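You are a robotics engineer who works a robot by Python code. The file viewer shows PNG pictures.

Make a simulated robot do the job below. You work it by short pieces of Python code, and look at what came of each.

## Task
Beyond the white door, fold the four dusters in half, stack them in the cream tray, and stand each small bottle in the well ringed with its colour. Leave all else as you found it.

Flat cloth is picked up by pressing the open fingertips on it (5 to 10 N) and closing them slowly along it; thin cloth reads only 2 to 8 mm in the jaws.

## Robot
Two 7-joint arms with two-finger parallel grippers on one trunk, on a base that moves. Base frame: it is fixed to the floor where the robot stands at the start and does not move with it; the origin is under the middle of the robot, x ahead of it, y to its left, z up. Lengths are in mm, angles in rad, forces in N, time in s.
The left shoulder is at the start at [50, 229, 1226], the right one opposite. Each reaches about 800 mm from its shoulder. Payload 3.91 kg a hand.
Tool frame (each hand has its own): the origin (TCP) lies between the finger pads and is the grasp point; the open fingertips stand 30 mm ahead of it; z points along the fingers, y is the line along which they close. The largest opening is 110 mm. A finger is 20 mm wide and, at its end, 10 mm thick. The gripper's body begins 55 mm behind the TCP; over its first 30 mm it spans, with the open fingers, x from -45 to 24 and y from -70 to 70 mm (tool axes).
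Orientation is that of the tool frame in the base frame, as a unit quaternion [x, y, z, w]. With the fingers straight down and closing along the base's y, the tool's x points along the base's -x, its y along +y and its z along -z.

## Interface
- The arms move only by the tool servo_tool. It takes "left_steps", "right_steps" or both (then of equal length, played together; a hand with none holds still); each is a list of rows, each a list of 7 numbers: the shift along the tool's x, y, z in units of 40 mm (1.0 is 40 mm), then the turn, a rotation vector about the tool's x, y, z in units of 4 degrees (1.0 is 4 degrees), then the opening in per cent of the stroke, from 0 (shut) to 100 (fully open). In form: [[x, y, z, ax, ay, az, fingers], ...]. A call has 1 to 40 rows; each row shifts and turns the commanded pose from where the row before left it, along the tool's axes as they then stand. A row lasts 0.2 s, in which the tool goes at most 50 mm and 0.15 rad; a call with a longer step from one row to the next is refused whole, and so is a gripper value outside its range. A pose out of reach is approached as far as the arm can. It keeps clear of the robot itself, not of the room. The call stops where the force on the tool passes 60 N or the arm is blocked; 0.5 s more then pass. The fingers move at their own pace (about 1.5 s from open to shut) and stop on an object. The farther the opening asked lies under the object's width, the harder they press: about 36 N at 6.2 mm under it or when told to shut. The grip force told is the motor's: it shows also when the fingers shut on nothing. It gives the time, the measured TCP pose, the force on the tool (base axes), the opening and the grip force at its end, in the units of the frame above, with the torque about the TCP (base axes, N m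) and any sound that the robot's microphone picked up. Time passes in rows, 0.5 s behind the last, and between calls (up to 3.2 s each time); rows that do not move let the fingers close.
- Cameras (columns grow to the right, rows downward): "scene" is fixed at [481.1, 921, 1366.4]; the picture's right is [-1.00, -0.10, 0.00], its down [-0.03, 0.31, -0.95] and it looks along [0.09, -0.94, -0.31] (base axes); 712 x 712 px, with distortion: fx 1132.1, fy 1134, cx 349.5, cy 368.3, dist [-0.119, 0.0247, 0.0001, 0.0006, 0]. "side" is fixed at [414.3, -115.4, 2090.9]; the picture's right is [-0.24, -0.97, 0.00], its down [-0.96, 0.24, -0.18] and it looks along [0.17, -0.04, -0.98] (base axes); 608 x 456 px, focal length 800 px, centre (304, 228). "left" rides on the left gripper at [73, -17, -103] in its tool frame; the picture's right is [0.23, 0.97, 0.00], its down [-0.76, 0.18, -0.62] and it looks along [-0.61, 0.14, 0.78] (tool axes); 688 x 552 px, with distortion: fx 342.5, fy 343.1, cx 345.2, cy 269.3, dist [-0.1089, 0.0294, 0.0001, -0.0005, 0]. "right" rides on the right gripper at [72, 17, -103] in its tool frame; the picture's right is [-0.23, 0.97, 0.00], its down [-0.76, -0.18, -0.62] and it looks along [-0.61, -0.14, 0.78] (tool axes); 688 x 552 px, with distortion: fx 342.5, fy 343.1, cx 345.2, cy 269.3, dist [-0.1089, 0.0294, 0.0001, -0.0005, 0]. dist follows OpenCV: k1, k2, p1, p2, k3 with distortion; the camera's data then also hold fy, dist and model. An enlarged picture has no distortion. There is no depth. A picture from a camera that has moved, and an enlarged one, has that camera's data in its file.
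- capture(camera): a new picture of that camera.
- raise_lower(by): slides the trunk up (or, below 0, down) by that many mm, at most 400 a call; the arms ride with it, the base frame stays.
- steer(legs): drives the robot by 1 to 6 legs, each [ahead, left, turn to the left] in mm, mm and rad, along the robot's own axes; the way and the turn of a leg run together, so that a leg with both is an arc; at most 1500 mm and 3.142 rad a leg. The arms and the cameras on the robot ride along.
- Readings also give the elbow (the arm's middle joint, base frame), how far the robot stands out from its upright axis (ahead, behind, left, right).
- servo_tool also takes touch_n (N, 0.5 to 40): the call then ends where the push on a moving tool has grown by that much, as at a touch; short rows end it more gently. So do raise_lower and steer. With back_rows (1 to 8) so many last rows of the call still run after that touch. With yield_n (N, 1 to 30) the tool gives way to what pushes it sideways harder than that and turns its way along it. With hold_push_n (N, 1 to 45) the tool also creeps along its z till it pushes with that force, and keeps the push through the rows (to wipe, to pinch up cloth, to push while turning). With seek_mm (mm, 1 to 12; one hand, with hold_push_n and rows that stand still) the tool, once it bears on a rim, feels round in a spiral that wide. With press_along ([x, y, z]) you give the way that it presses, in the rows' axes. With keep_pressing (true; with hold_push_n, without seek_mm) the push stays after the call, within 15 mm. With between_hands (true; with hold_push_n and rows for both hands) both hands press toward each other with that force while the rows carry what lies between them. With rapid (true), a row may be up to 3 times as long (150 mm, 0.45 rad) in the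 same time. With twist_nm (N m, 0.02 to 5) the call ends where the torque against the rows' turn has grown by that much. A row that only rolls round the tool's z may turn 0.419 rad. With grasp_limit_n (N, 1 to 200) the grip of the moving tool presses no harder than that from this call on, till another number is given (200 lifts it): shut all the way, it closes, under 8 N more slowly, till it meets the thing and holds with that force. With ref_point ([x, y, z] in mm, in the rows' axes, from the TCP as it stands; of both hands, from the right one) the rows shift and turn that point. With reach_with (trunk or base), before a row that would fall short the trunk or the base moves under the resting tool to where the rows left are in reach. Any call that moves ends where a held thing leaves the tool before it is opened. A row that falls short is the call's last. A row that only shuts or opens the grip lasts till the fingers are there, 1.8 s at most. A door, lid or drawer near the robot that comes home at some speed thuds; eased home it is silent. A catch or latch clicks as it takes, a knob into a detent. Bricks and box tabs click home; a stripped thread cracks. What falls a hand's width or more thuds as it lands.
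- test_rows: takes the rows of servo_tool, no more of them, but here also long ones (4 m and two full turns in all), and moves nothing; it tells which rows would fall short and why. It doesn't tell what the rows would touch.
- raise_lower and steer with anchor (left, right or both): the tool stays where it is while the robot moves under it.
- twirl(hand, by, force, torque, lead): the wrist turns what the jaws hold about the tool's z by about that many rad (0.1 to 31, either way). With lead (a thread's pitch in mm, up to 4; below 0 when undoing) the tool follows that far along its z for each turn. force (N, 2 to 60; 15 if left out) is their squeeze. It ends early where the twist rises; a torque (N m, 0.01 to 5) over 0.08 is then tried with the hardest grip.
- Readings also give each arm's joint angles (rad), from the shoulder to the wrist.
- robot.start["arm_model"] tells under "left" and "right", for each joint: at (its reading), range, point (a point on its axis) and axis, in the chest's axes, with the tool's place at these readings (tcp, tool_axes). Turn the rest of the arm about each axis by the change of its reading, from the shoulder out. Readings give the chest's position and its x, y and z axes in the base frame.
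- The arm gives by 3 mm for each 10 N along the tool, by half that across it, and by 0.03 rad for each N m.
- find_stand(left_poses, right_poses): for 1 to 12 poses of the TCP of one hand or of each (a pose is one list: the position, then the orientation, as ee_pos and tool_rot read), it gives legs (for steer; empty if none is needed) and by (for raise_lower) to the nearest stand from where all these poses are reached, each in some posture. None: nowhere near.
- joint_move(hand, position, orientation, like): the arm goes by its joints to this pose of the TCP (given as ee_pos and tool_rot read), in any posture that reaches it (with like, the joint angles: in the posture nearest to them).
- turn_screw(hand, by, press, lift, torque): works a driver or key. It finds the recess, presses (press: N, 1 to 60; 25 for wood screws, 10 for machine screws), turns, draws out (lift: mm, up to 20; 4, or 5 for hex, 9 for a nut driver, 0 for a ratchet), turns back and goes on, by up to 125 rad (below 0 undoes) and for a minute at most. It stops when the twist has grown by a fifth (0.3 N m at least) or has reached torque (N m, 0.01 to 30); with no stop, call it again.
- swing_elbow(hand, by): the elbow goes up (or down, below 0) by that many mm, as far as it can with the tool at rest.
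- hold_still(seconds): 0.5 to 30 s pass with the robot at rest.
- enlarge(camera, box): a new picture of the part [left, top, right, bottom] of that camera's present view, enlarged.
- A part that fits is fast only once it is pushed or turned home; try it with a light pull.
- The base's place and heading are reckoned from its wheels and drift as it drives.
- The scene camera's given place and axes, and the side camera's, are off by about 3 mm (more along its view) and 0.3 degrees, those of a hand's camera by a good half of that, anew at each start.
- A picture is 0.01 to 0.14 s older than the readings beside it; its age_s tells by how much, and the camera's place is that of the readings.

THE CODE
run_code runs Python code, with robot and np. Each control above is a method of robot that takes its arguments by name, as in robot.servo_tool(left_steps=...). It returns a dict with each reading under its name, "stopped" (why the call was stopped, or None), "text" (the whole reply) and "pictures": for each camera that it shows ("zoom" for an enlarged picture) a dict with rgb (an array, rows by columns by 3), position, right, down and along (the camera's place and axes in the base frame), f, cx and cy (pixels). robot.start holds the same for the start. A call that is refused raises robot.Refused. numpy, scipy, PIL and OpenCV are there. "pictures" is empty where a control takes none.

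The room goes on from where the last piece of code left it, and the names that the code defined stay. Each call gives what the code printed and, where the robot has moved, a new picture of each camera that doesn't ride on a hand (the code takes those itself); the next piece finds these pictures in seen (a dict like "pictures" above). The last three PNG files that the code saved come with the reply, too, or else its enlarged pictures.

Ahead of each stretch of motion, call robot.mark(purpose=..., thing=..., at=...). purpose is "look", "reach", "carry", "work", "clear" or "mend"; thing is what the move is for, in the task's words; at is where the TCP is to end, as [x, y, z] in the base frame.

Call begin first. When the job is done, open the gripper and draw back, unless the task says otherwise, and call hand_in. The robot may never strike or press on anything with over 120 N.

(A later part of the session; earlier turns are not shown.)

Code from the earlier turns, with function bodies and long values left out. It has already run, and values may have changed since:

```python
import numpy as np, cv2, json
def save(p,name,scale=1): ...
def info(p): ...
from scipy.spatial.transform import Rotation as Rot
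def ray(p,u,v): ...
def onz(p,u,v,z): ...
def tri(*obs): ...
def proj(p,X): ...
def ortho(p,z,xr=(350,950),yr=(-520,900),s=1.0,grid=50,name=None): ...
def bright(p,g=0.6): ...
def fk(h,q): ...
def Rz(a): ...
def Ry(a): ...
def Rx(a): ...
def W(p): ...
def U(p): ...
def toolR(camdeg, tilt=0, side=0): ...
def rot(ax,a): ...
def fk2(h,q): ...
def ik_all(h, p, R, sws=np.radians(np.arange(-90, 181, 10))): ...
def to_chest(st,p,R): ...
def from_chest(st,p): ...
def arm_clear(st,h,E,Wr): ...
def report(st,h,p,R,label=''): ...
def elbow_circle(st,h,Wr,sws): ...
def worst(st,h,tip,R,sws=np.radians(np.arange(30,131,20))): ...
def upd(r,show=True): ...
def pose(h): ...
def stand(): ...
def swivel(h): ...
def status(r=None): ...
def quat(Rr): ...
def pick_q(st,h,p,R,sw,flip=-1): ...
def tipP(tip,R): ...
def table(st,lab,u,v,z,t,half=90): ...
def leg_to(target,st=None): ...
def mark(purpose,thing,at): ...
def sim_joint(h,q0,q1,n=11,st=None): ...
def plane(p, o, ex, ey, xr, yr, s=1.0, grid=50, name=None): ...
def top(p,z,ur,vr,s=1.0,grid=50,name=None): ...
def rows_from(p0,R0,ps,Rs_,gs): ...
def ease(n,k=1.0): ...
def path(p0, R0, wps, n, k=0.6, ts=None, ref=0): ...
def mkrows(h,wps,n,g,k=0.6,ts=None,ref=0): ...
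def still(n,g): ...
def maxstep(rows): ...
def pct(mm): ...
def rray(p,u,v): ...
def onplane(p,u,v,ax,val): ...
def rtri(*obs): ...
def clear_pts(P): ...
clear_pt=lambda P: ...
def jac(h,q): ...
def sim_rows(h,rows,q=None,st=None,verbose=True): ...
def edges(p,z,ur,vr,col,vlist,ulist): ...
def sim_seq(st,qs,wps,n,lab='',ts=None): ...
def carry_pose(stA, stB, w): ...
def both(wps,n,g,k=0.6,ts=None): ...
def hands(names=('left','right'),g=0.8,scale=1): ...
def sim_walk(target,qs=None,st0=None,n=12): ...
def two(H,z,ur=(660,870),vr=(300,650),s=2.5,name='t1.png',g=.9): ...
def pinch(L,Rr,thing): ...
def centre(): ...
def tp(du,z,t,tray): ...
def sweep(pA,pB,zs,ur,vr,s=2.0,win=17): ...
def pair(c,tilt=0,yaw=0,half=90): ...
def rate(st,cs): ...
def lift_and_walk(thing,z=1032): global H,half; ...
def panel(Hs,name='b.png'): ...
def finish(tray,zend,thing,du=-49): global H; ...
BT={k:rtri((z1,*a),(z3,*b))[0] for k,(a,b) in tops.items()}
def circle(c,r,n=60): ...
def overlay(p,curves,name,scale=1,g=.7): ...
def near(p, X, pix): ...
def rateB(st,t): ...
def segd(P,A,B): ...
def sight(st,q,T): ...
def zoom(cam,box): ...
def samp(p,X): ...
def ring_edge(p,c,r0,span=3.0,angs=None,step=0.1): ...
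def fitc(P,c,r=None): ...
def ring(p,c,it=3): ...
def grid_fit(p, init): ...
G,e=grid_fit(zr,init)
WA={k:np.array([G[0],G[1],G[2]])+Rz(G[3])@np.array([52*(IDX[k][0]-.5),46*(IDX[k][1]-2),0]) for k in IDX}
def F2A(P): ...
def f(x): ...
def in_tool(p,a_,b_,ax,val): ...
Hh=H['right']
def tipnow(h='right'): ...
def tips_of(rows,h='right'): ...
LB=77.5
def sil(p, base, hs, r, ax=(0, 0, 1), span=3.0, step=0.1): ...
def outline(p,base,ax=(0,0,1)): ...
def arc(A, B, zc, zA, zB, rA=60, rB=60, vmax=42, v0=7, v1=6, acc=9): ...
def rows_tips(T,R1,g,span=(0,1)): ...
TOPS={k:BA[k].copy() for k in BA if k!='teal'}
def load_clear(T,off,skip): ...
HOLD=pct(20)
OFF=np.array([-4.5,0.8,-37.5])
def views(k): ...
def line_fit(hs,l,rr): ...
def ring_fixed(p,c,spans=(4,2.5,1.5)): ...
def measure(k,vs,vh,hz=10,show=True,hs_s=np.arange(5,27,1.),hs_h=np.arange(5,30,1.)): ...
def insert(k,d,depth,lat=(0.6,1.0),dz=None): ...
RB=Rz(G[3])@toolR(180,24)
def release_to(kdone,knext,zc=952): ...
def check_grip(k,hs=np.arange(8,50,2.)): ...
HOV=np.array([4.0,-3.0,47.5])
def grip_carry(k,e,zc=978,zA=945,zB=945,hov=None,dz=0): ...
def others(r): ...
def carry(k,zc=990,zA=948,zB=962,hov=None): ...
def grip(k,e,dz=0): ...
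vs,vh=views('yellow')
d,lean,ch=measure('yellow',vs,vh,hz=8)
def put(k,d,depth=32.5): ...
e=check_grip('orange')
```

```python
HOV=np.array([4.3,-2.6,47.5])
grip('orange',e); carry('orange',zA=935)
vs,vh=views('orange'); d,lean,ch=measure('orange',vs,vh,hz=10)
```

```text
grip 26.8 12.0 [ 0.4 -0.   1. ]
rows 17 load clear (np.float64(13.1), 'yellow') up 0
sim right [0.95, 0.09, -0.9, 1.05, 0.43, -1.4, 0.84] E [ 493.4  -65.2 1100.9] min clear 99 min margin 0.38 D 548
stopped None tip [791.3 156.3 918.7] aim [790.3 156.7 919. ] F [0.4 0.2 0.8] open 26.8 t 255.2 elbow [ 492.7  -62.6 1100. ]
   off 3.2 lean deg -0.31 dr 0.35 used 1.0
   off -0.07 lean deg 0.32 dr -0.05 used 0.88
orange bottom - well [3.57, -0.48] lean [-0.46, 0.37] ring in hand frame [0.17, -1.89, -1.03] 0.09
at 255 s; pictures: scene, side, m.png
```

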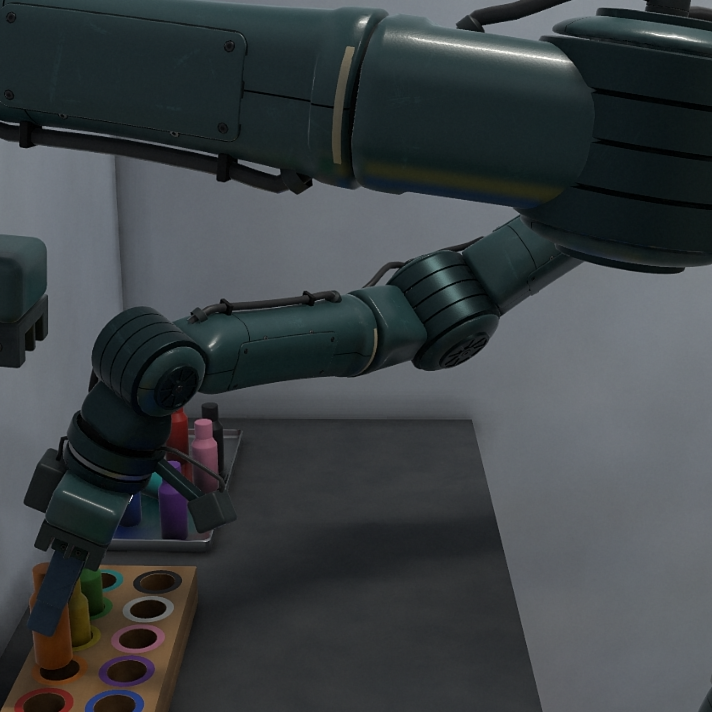

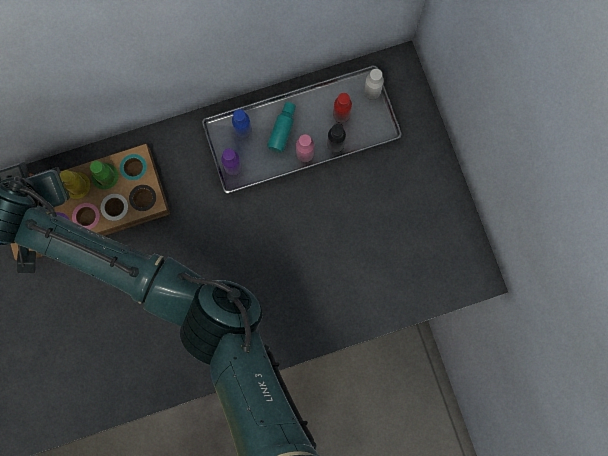

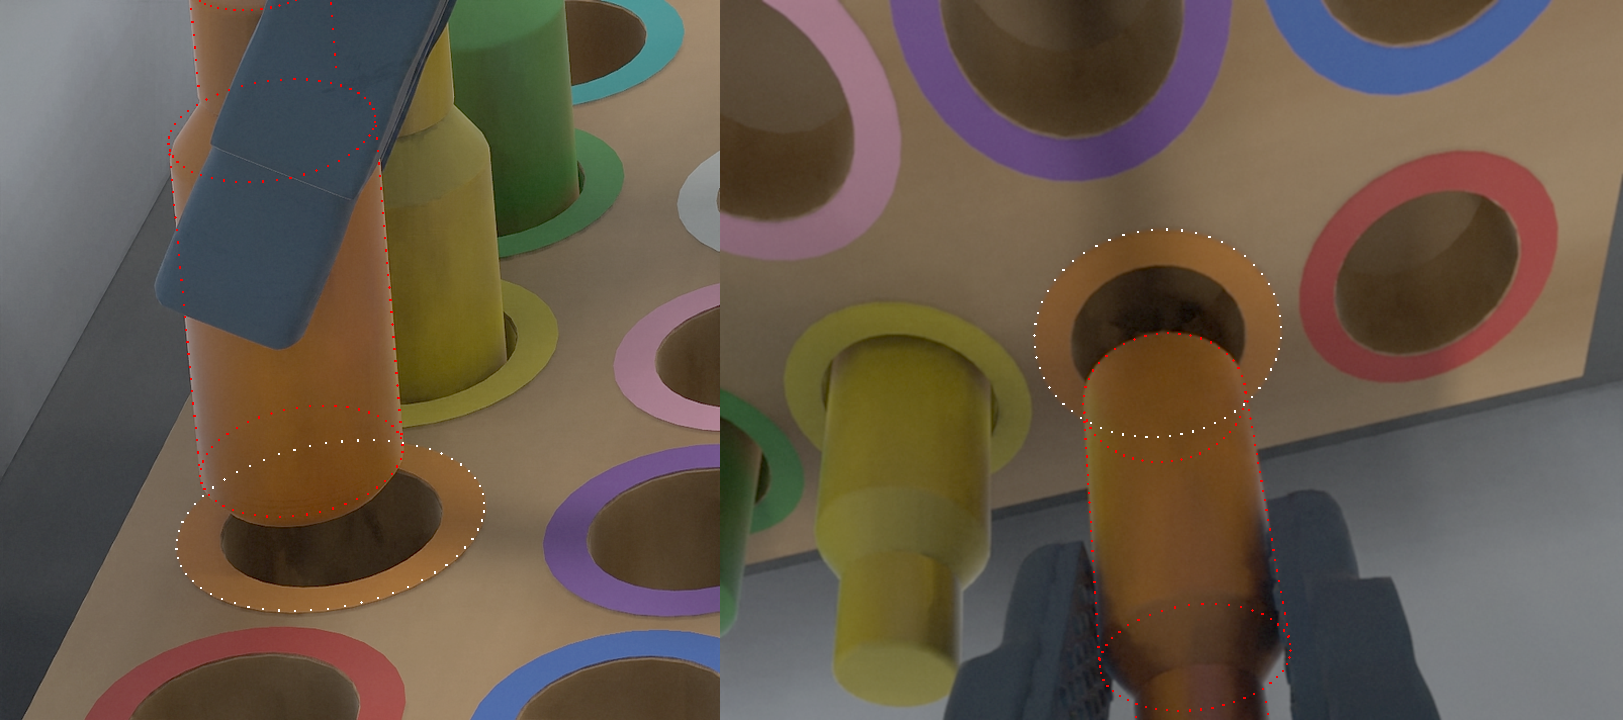

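```python
def put(k,d,depth=31.5):
    t0=tipnow()
    insert(k,d,depth,dz=[1,2.5,5.5,10,15,19.5,depth-7.5,depth-5,depth-3.3,depth-2,depth-1,depth])
    vs,vh=views(k); save(bright(vs,.6),'a.png',.8)
    assert t0[2]-tipnow()[2]>depth-7
put('orange',d,30.8)
release_to('orange','red',zc=957); TOPS['orange']=WA['orange']+[0,0,58]
e=check_grip('red')
```

```text
stopped None went [ -3.8   0.6 -29.3] tip [787.6 156.9 889.4] F [-0.1 -0.4  2.6] open 26.8 t 257.8
sim right [0.58, 0.92, -0.47, 1.04, 1.02, -1.05, -0.03] E [ 395.  -312.8 1117.6] min clear 102 min margin 0.48 D 549
stopped None tip [ 781.9 -324.6  875.2] aim [ 784.1 -324.9  877.2] F [0.1 0.1 0.8] open 41.8 t 262.7 elbow [ 395.2 -313.6 1117.8]
red axis in tool [-2.1  1.1 19.5] off centre 0.13 cap check -0.75 used 0.67 dr 1.05 tip - cap [  2.4  -1.  -43. ]
at 263 s; pictures: scene, side, a.png, m.png
```

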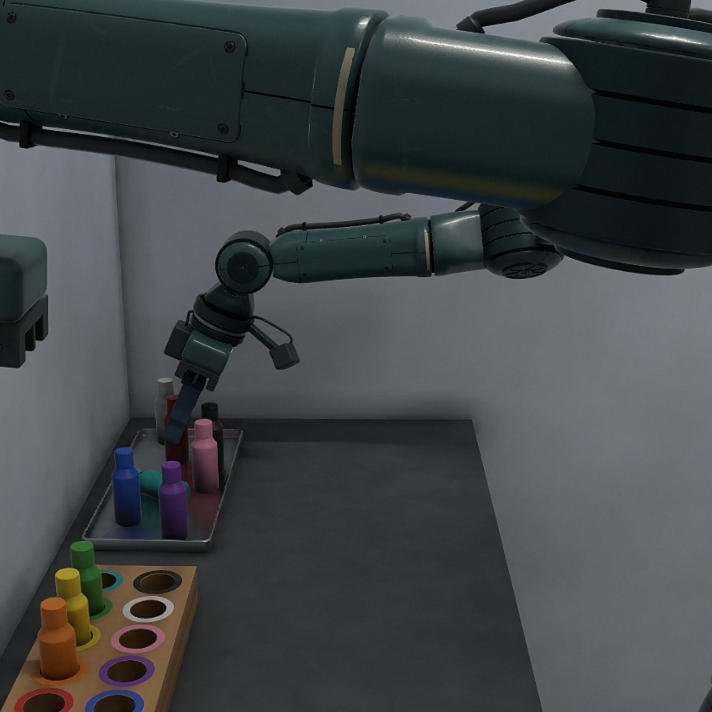

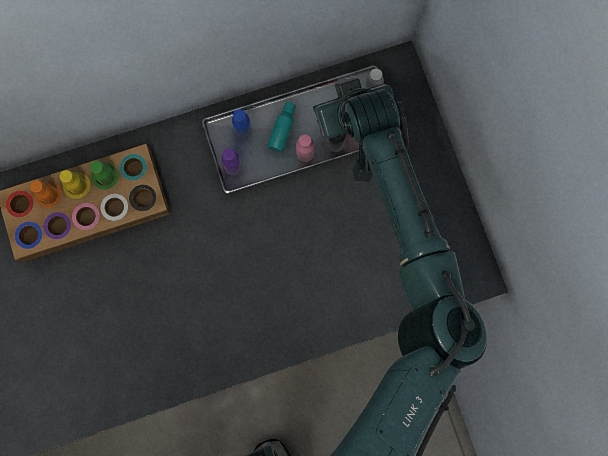

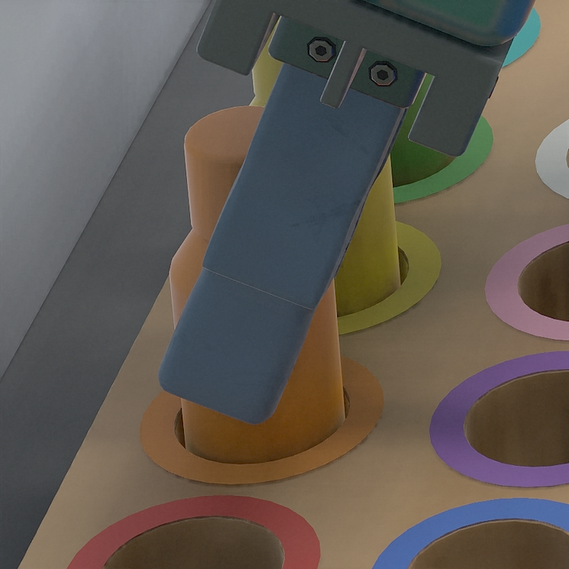

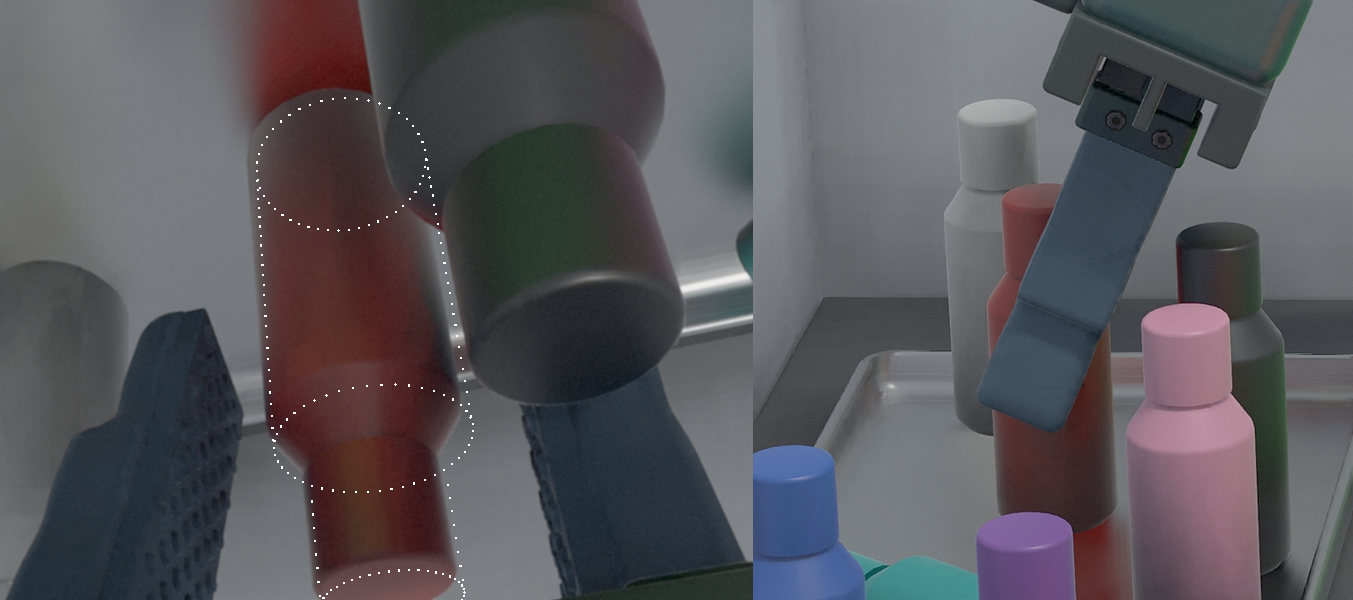

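```python
grip('red',np.array([1.5,-0.7,0])); carry('red',hov=np.array([2.5,-2.6,47.0]))
vs,vh=views('red'); d,lean,ch=measure('red',vs,vh,hz=10)
```

```text
grip 26.8 13.6 [0.2 0.3 0.8]
rows 22 load clear (np.float64(13.0), 'orange') up 0
sim right [1.01, -0.04, -0.95, 0.88, 0.42, -1.35, 0.88] E [ 495.4  -23.4 1116.9] min clear 100 min margin 0.36 D 568
stopped None tip [789.6 202.9 917.1] aim [787.2 202.7 918.5] F [ 0.3 -0.   0.6] open 26.6 t 269.1 elbow [ 495.1  -17.6 1117.9]
   off -0.41 lean deg 0.71 dr 0.35 used 0.68
   off -0.33 lean deg 0.47 dr -0.1 used 0.72
red bottom - well [-0.33, -0.3] lean [0.61, 0.4] ring in hand frame [0.99, -2.27, -1.03] 0.09
at 269 s; pictures: scene, side, m.png
```

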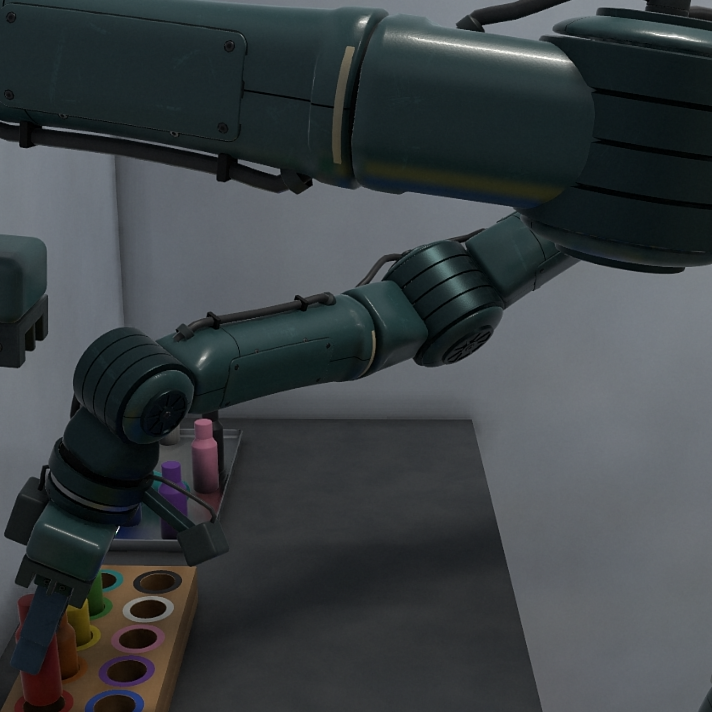

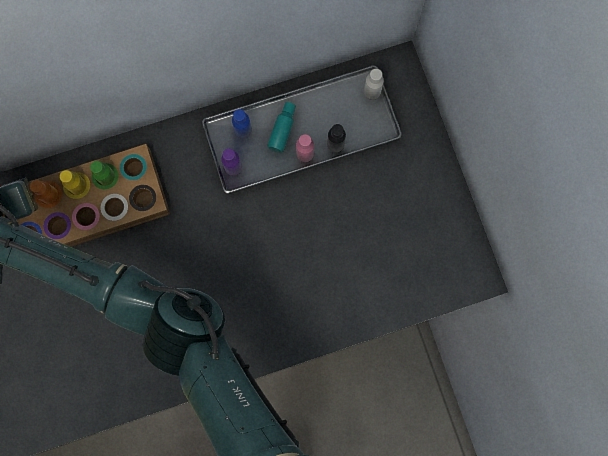

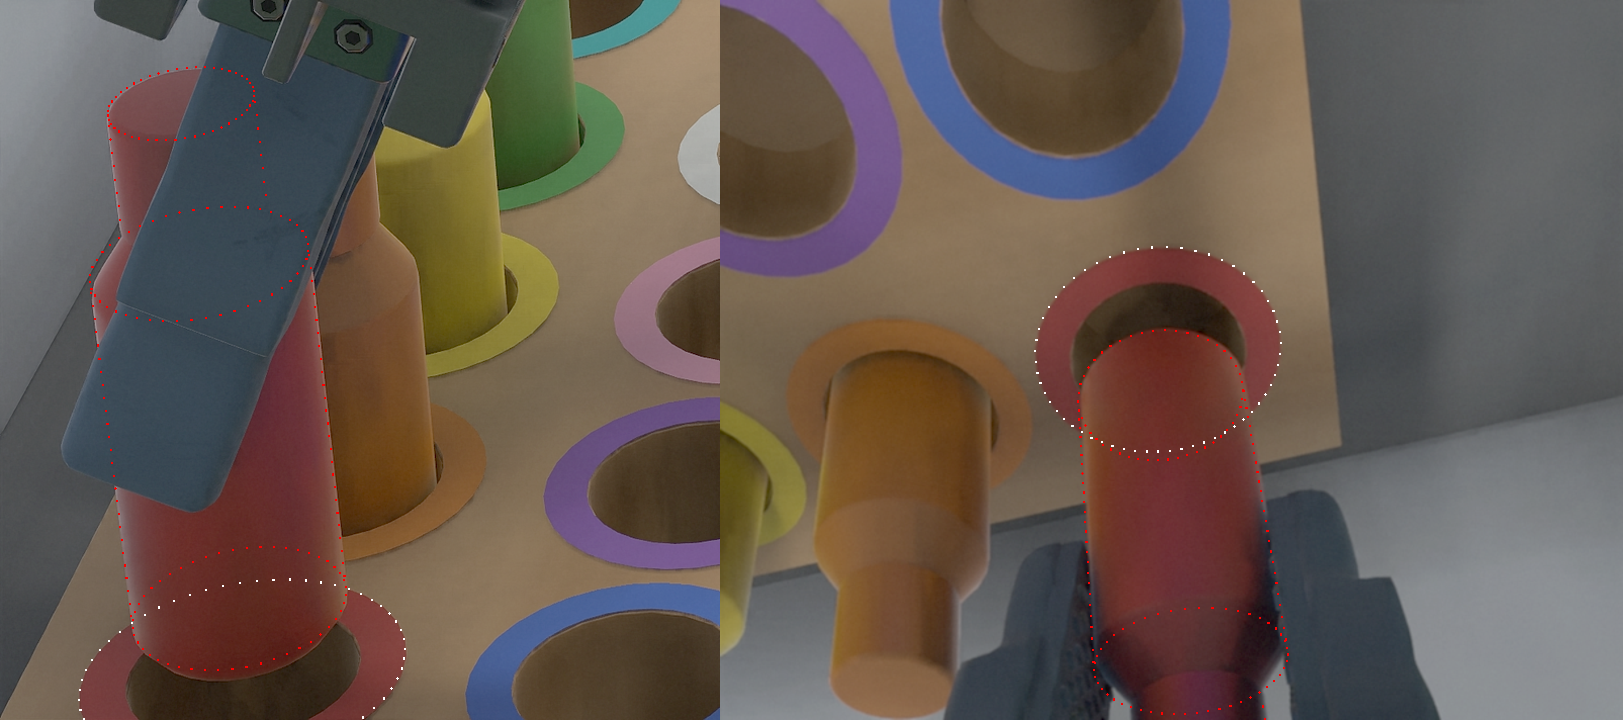

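```python
put('red',d,30.5)
release_to('red','pink',zc=957); TOPS['red']=WA['red']+[0,0,58]
e=check_grip('pink')
```

```text
stopped None went [  0.4   0.5 -29.2] tip [790.  203.4 887.9] F [ 0.3 -0.3  3. ] open 26.6 t 271.7
sim right [0.4, 1.0, -0.51, 1.46, 0.91, -1.08, 0.35] E [ 360.1 -333.1 1115.9] min clear 89 min margin 0.33 D 482
stopped None tip [ 736.5 -249.2  874.9] aim [ 738.2 -249.1  877.2] F [-0.2  0.2  1.2] open 41.8 t 276.6 elbow [ 362.5 -335.  1120.2]
pink axis in tool [-1.9  2.  19. ] off centre 0.98 cap check 0.08 used 0.9 dr 0.2 tip - cap [  2.7  -1.9 -43.3]
at 277 s; pictures: scene, side, a.png, m.png
```

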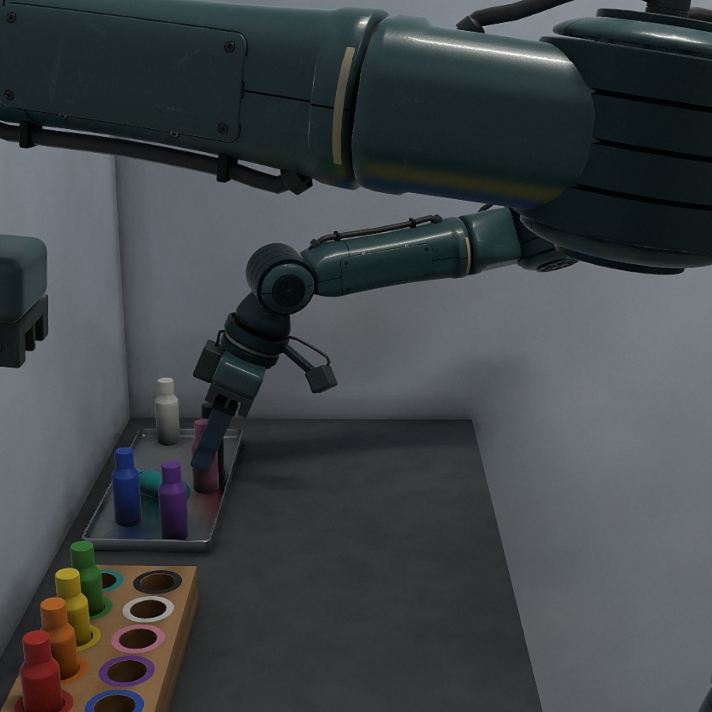

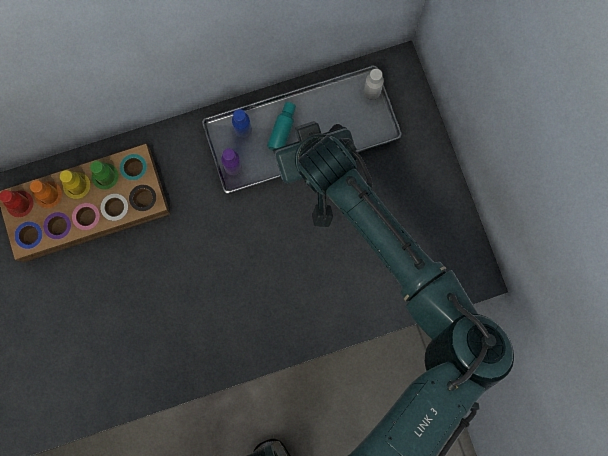

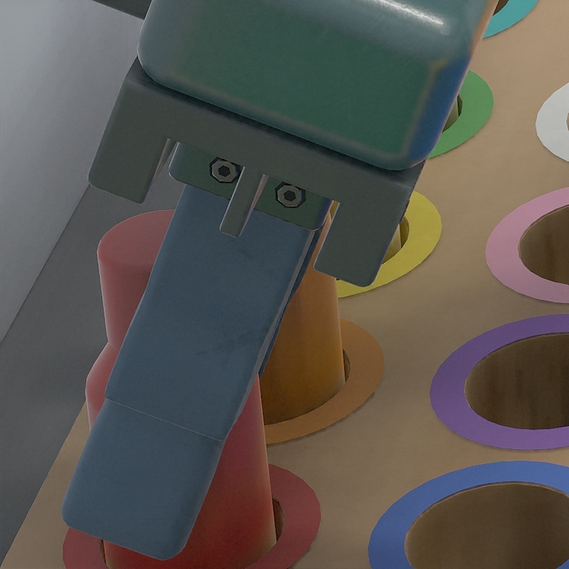

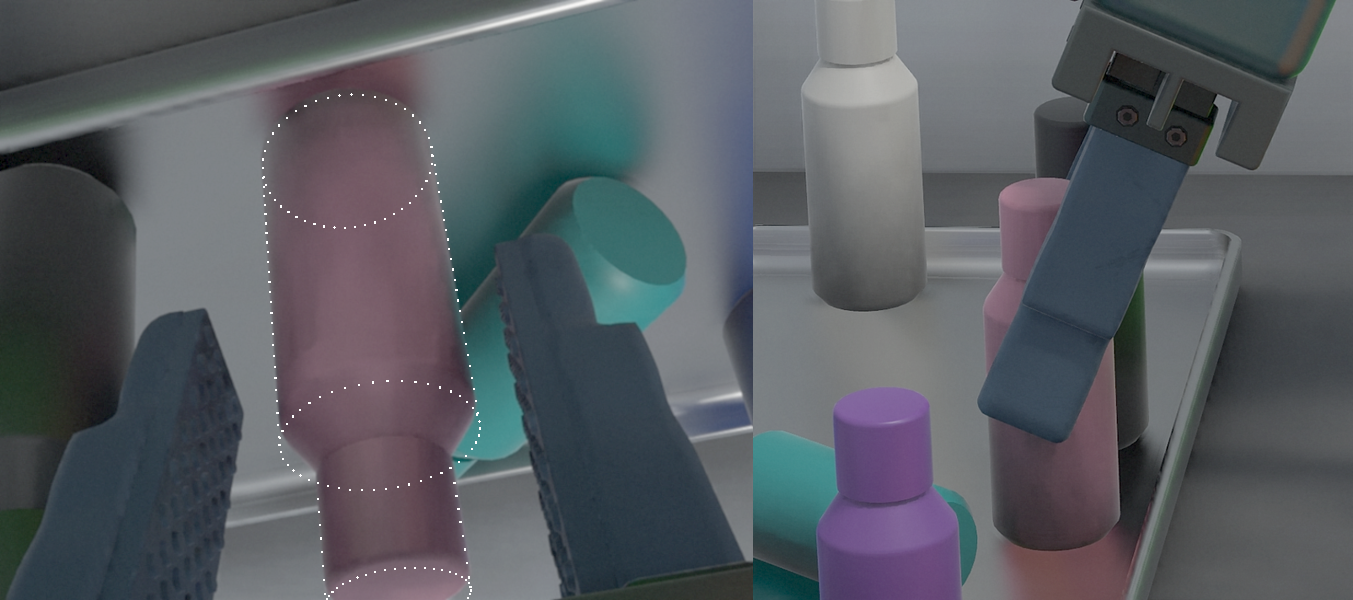

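```python
zteal=zoom('right',[330,100,570,300])
grip('pink',e+[1.5,0,0]); carry('pink',zc=980,zA=942,zB=945,hov=np.array([2.5,-2.6,46.5]))
vs,vh=views('pink'); d,lean,ch=measure('pink',vs,vh,hz=10)
```

```text
grip 27.0 10.2 [0.3 0.2 0.8]
rows 17 load clear (np.float64(24.3), 'purple') up 0
sim right [0.82, 0.3, -0.93, 1.45, 0.46, -1.52, 0.94] E [ 472.5 -135.1 1074.4] min clear 84 min margin 0.35 D 483
stopped None tip [738.6 109.4 918.6] aim [737.8 109.3 918. ] F [0.1 0.4 0.2] open 26.8 t 281.6 elbow [ 475.  -134.6 1076. ]
   off -0.01 lean deg -0.01 dr 0.0 used 1.0
   off -0.99 lean deg -0.02 dr 0.2 used 1.0
pink bottom - well [0.26, -1.03] lean [-0.0, -0.02] ring in hand frame [-0.95, -0.81, -1.03] 0.01
at 282 s; pictures: scene, side, m.png
```

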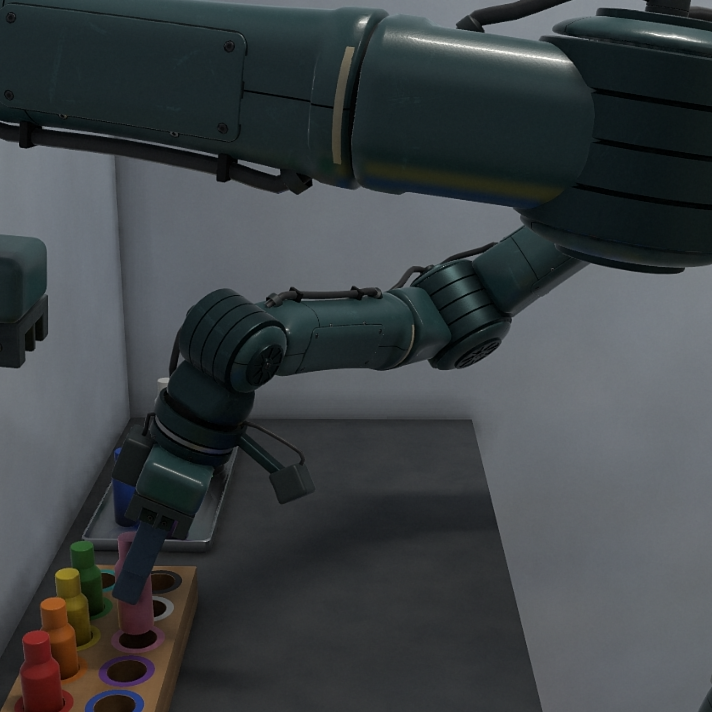

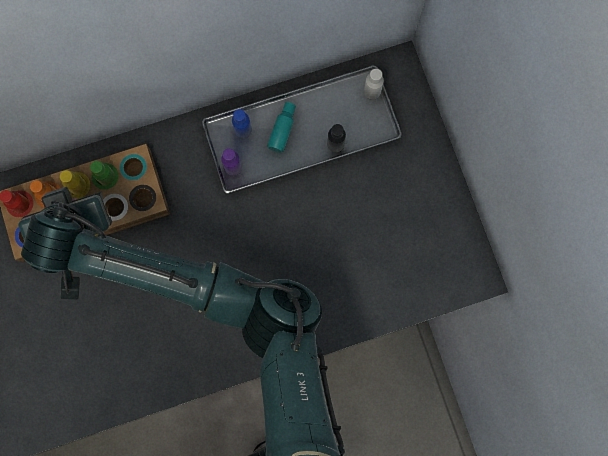

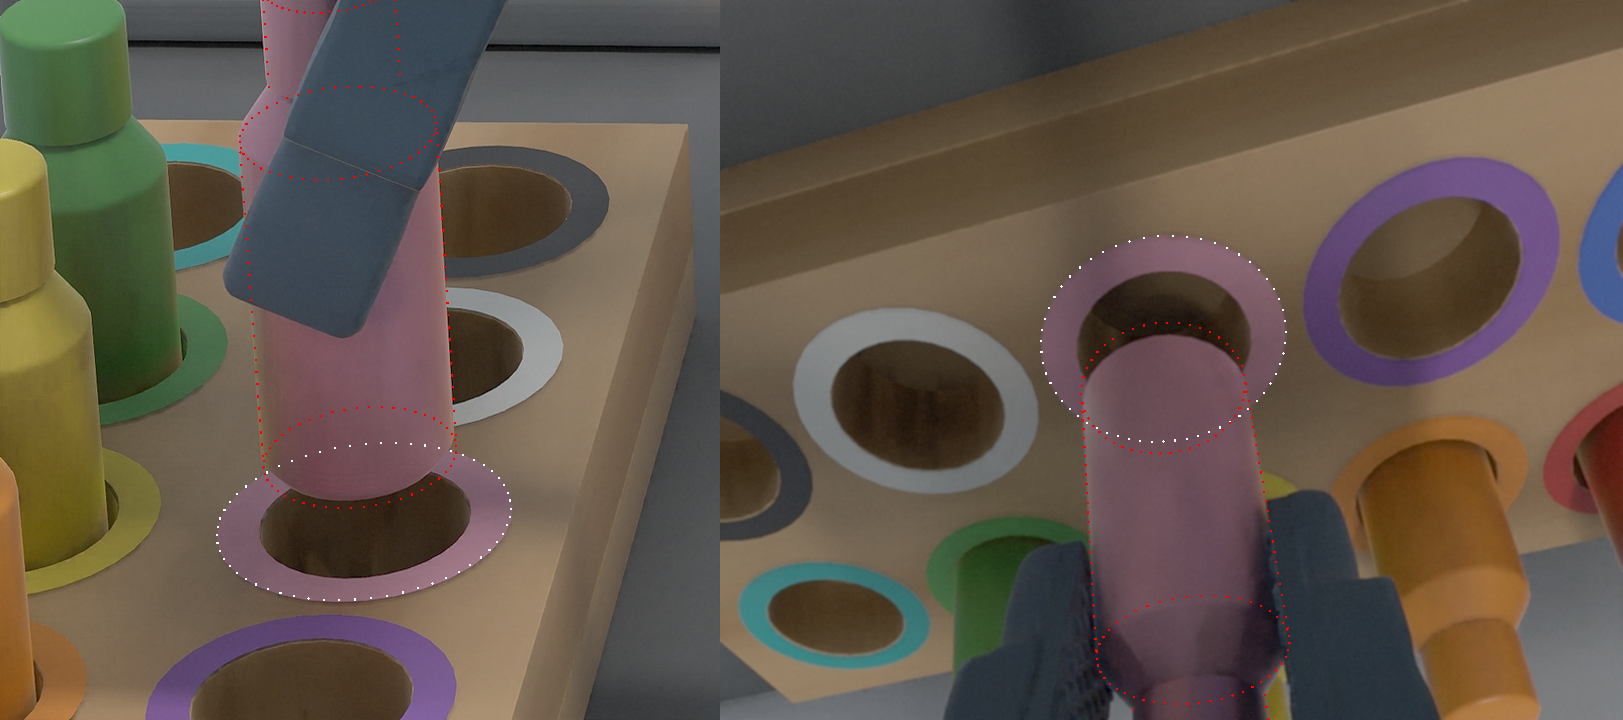

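```python
put('pink',d,33.5)
S1=robot.capture(camera='side')['pictures']['side']
zt=zoom('side',[215,85,355,190]); top(bright(zt,.7),BT['teal'][2]-LB+14,(715,845),(-300,-160),s=6,grid=20,name='t1.png')
top(bright(Hh,.7),918.2-LB+14,(715,845),(-300,-160),s=6,grid=20,name='t2.png')
```

```text
stopped None went [ -1.2   0.6 -31.9] tip [737.4 110.  886.7] F [-0.1  0.   3.3] open 26.8 t 284.2
at 284 s; pictures: scene, side, a.png, t1.png, t2.png
```

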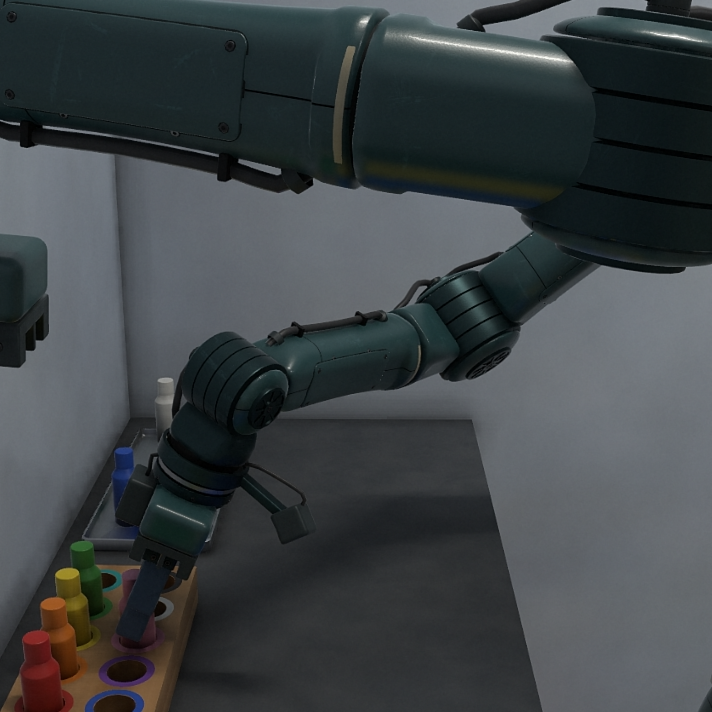

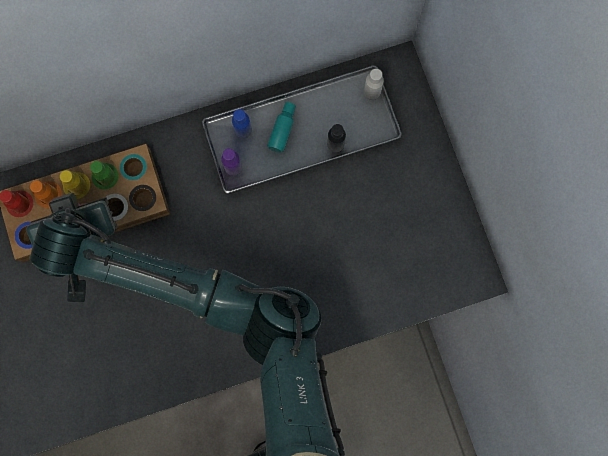

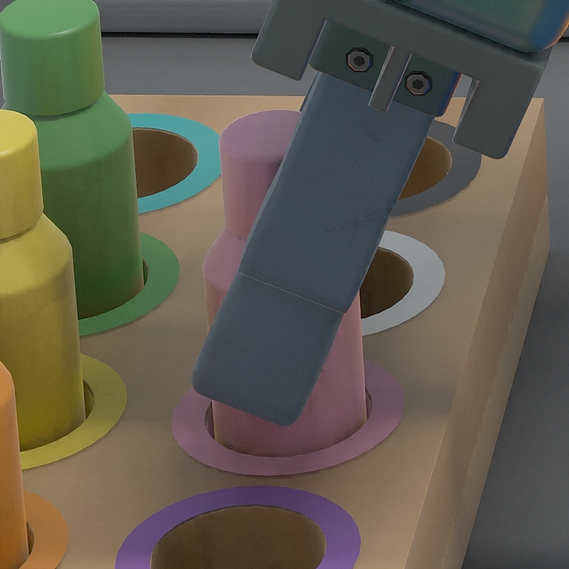

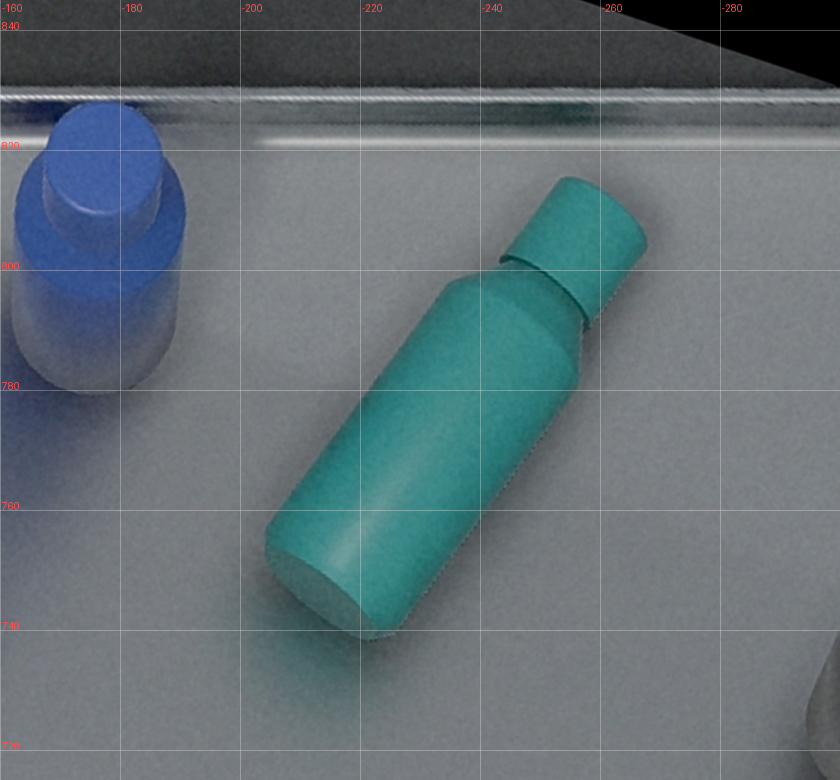

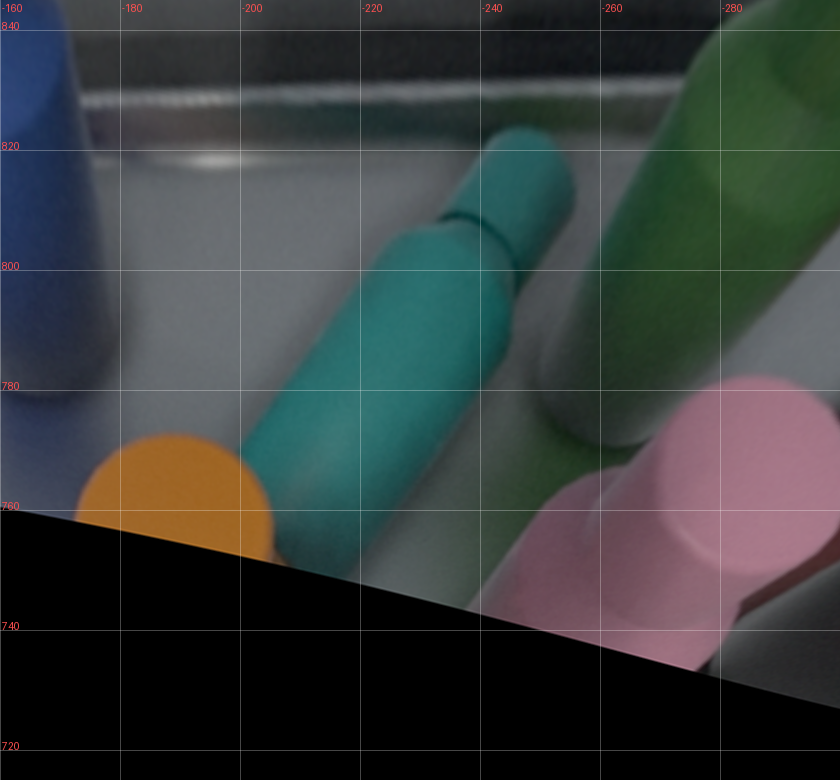

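```python
TOPS['pink']=WA['pink']+[0,0,58]
phi1=np.radians(-35.2); a1=np.array([np.cos(phi1),np.sin(phi1),0]); tb0=np.array([749.6,-203.4,853.5])
R1=Rz(phi1)@toolR(180,14); g1=tb0+31*a1+[0,0,-7.5]
def chain(poses,n=12):
    p,R=pose('right'); q=None; out=[]
    for t,R_ in poses:
        ps,Rs_=path(p,R,[(t,R_)],n,0,None,30); rows=rows_from(p,R,ps,Rs_,[30]*n); q=sim_rows('right',rows,q); p,R=ps[-1],Rs_[-1]
for ph,c in((-75,(620,-100)),(-95,(620,-100)),(-115,(620,-100)),(-95,(620,-40)),(-130,(640,-60))):
    print('phi',ph,c); Y=Rz(np.radians(ph)); g2=np.r_[c,846.]
    chain([(tipnow()+[0,0,65],RB),(g1+[0,0,90],R1),(g1,R1),(g1+[-40,0,35],R1),(g2,Y@toolR(180,5)),(g2+[0,0,2],Y@toolR(180,-50)),(WA['teal']+[0,0,90],Rz(G[3])@toolR(180,40)),(WA['teal']+[0,0,14],Rz(G[3])@toolR(180,40))])
```

```text
phi -75 (620, -100)
sim right [0.86, 0.31, -0.91, 1.5, 0.49, -1.6, 0.94] E [ 480.4 -135.1 1085.4] min clear 152 min margin 0.41 D 474
sim right [0.77, 0.76, -0.56, 1.25, 0.72, -1.57, 0.92] E [ 440.8 -269.4 1117.1] min clear 70 min margin 0.38 D 518
sim right [0.7, 0.67, -0.6, 1.06, 0.67, -1.35, 0.89] E [ 436.2 -249.1 1091.7] min clear 70 min margin 0.45 D 547
sim right [0.58, 0.81, -0.55, 1.37, 0.72, -1.47, 1.0] E [ 404.4 -287.2 1095.5] min clear 73 min margin 0.53 D 497
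sim right [0.34, 0.61, -0.47, 1.7, 0.61, -1.76, 1.93] E [ 364.2 -247.9 1034. ] min clear 116 min margin 0.25 D 431
sim right [0.33, 0.58, -0.06, 1.11, 1.41, -1.73, 1.32] E [ 364.7 -244.6 1032.1] min clear 138 min margin 0.27 D 538
sim right [0.74, 0.53, -0.82, 1.62, 0.34, -1.33, 0.88] E [ 450.7 -205.2 1077. ] min clear 113 min margin 0.3 D 450
sim right [0.65, 0.49, -0.86, 1.47, 0.24, -1.14, 0.91] E [ 434.6 -196.4 1056.2] min clear 152 min margin 0.69 D 479
phi -95 (620, -100)
sim right [0.86, 0.31, -0.91, 1.5, 0.49, -1.6, 0.94] E [ 480.4 -135.1 1085.4] min clear 152 min margin 0.41 D 474
sim right [0.77, 0.76, -0.56, 1.25, 0.72, -1.57, 0.92] E [ 440.8 -269.4 1117.1] min clear 70 min margin 0.38 D 518
sim right [0.7, 0.67, -0.6, 1.06, 0.67, -1.35, 0.89] E [ 436.2 -249.1 1091.7] min clear 70 min margin 0.45 D 547
sim right [0.58, 0.81, -0.55, 1.37, 0.72, -1.47, 1.0] E [ 404.4 -287.2 1095.5] min clear 73 min margin 0.53 D 497
sim right [0.33, 0.55, -0.4, 1.68, 0.56, -1.82, 2.21] E [ 362.6 -231.6 1023.5] min clear 115 min margin 0.19 D 437
sim right [0.09, 0.52, 0.14, 1.38, 1.37, -1.54, 1.59] E [ 304.3 -243.5 1007.7] min clear 165 min margin 0.23 D 495
sim right [0.73, 0.52, -0.81, 1.62, 0.33, -1.33, 0.87] E [ 450.1 -204.5 1075.9] min clear 140 min margin 0.47 D 450
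sim right [0.65, 0.49, -0.85, 1.47, 0.24, -1.14, 0.91] E [ 433.9 -195.7 1055.3] min clear 152 min margin 0.69 D 479
phi -115 (620, -100)
sim right [0.86, 0.31, -0.91, 1.5, 0.49, -1.6, 0.94] E [ 480.4 -135.1 1085.4] min clear 152 min margin 0.41 D 474
sim right [0.77, 0.76, -0.56, 1.25, 0.72, -1.57, 0.92] E [ 440.8 -269.4 1117.1] min clear 70 min margin 0.38 D 518
sim right [0.7, 0.67, -0.6, 1.06, 0.67, -1.35, 0.89] E [ 436.2 -249.1 1091.7] min clear 70 min margin 0.45 D 547
sim right [0.58, 0.81, -0.55, 1.37, 0.72, -1.47, 1.0] E [ 404.4 -287.2 1095.5] min clear 73 min margin 0.53 D 497
sim right [0.32, 0.48, -0.32, 1.65, 0.5, -1.87, 2.49] E [ 360.7 -214.5 1013.9] min clear 115 min margin 0.14 D 443
sim right [-0.1, 0.42, 0.27, 1.62, 1.26, -1.32, 1.86] E [ 247.3 -227.4  991. ] min clear 180 min margin 0.19 D 449
sim right [0.74, 0.53, -0.82, 1.62, 0.34, -1.33, 0.88] E [ 451.2 -205.9 1077.9] min clear 152 min margin 0.58 D 450
sim right [0.65, 0.49, -0.87, 1.47, 0.25, -1.14, 0.92] E [ 435.2 -197.  1057. ] min clear 152 min margin 0.69 D 479
phi -95 (620, -40)
sim right [0.86, 0.31, -0.91, 1.5, 0.49, -1.6, 0.94] E [ 480.4 -135.1 1085.4] min clear 152 min margin 0.41 D 474
sim right [0.77, 0.76, -0.56, 1.25, 0.72, -1.57, 0.92] E [ 440.8 -269.4 1117.1] min clear 70 min margin 0.38 D 518
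sim right [0.7, 0.67, -0.6, 1.06, 0.67, -1.35, 0.89] E [ 436.2 -249.1 1091.7] min clear 70 min margin 0.45 D 547
sim right [0.58, 0.81, -0.55, 1.37, 0.72, -1.47, 1.0] E [ 404.4 -287.2 1095.5] min clear 73 min margin 0.53 D 497
sim right [0.38, 0.42, -0.47, 1.65, 0.48, -1.86, 2.28] E [ 376.8 -190.5 1012.3] min clear 115 min margin 0.15 D 443
sim right [0.1, 0.42, 0.09, 1.48, 1.27, -1.5, 1.69] E [ 302.9 -215.   993.3] min clear 180 min margin 0.19 D 478
sim right [0.74, 0.53, -0.82, 1.62, 0.34, -1.33, 0.88] E [ 450.7 -205.2 1076.9] min clear 140 min margin 0.48 D 450
sim right [0.65, 0.49, -0.86, 1.47, 0.24, -1.14, 0.91] E [ 434.5 -196.3 1056.1] min clear 152 min margin 0.69 D 479
phi -130 (640, -60)
sim right [0.86, 0.31, -0.91, 1.5, 0.49, -1.6, 0.94] E [ 480.4 -135.1 1085.4] min clear 152 min margin 0.41 D 474
sim right [0.77, 0.76, -0.56, 1.25, 0.72, -1.57, 0.92] E [ 440.8 -269.4 1117.1] min clear 70 min margin 0.38 D 518
sim right [0.7, 0.67, -0.6, 1.06, 0.67, -1.35, 0.89] E [ 436.2 -249.1 1091.7] min clear 70 min margin 0.45 D 547
sim right [0.58, 0.81, -0.55, 1.37, 0.72, -1.47, 1.0] E [ 404.4 -287.2 1095.5] min clear 73 min margin 0.53 D 497
sim right [0.4, 0.33, -0.31, 1.53, 0.4, -1.9, 2.71] E [ 382.  -168.5 1008.1] min clear 113 min margin 0.11 D 467
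sim right [-0.14, 0.32, 0.18, 1.76, 1.02, -1.09, 2.18] E [ 229.6 -198.9  979. ] min clear 160 min margin 0.16 D 419
sim right [0.77, 0.55, -0.87, 1.62, 0.36, -1.32, 0.92] E [ 455.3 -211.1 1085.7] min clear 152 min margin 0.64 D 450
sim right [0.68, 0.51, -0.92, 1.47, 0.27, -1.13, 0.96] E [ 440.  -201.4 1063.8] min clear 152 min margin 0.7 D 479
at 284 s; pictures: none, as the robot has not moved
```

```python
t0=tipnow(); tgt=g1+[0,0,6]
T=arc(t0,tgt,955,932,925,rA=50,rB=45,v1=6); n=len(T)
g=[pct(36) if (i<n/2 and T[i][2]<940) else pct(44) for i in range(n)]
rows=rows_tips(T,R1,g,span=(.17,.72)); sim_rows('right',rows); print(n,maxstep(rows))
for (t,R_) in tips_of(rows)[3:]: print(np.round(t).tolist(),round(np.degrees(Rot.from_matrix(R_@R1.T).magnitude())),end='; ')
assert maxstep(rows)[1]<.149
mark('clear','pink bottle',tipP(t0,RB)); upd(robot.servo_tool(right_steps=still(1,pct(36))),False)
mark('mend','teal bottle',tipP(tgt,R1))
r=upd(robot.servo_tool(right_steps=rows))
zb=zoom('right',[220,70,480,280]); overlay(zb,[(outline(zb,tb0,a1),'white')],'a.png',scale=1.4,g=.55)
zsb=zoom('scene',[95,420,215,540]); save(bright(zsb,.6),'c.png',1.2)
```

```text
sim right [0.7, 0.68, -0.59, 1.07, 0.67, -1.37, 0.89] E [ 435.9 -250.4 1092.5] min clear 70 min margin 0.34 D 544
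17 (np.float64(39.5), np.float64(0.106))
[740.0, 88.0, 952.0] 37; [743.0, 58.0, 955.0] 33; [748.0, 19.0, 955.0] 28; [752.0, -20.0, 955.0] 22; [757.0, -60.0, 955.0] 16; [761.0, -99.0, 955.0] 11; [766.0, -139.0, 955.0] 6; [770.0, -176.0, 955.0] 2; [773.0, -206.0, 950.0] 0; [775.0, -220.0, 933.0] 0; [775.0, -221.0, 906.0] 0; [775.0, -221.0, 880.0] 0; [775.0, -221.0, 862.0] 0; [775.0, -221.0, 852.0] 0;   > right joints allow a turn about the tool's z of: [2.967, -4.014]
t 288.6 stand [149.  122.4] 9.3 1271 [700.0, 300.0, 350.0, 490.0]
  left tcp [ 758.3  405.5 1160.4] tip [ 760.8  404.6 1130.5] z [0.084, -0.029, -0.996] F [ 0.1  0.2 -0.1] open 33.8 0.0 
     elbow [ 448.4  463.7 1313. ] sw,D (91, 589) [1.71, 0.25, -1.58, 0.66, -1.5, 1.6, -1.32]
  right tcp [ 770.2 -217.2  879.4] tip [ 776.2 -221.4  850.3] z [0.201, -0.138, -0.97] F [0.1 0.2 0.9] open 43.7 0.0 
     elbow [ 437.6 -247.7 1091. ] sw,D (54, 546) [0.7, 0.67, -0.58, 1.06, 0.66, -1.36, 0.88]
at 289 s; pictures: scene, side, a.png, c.png
```

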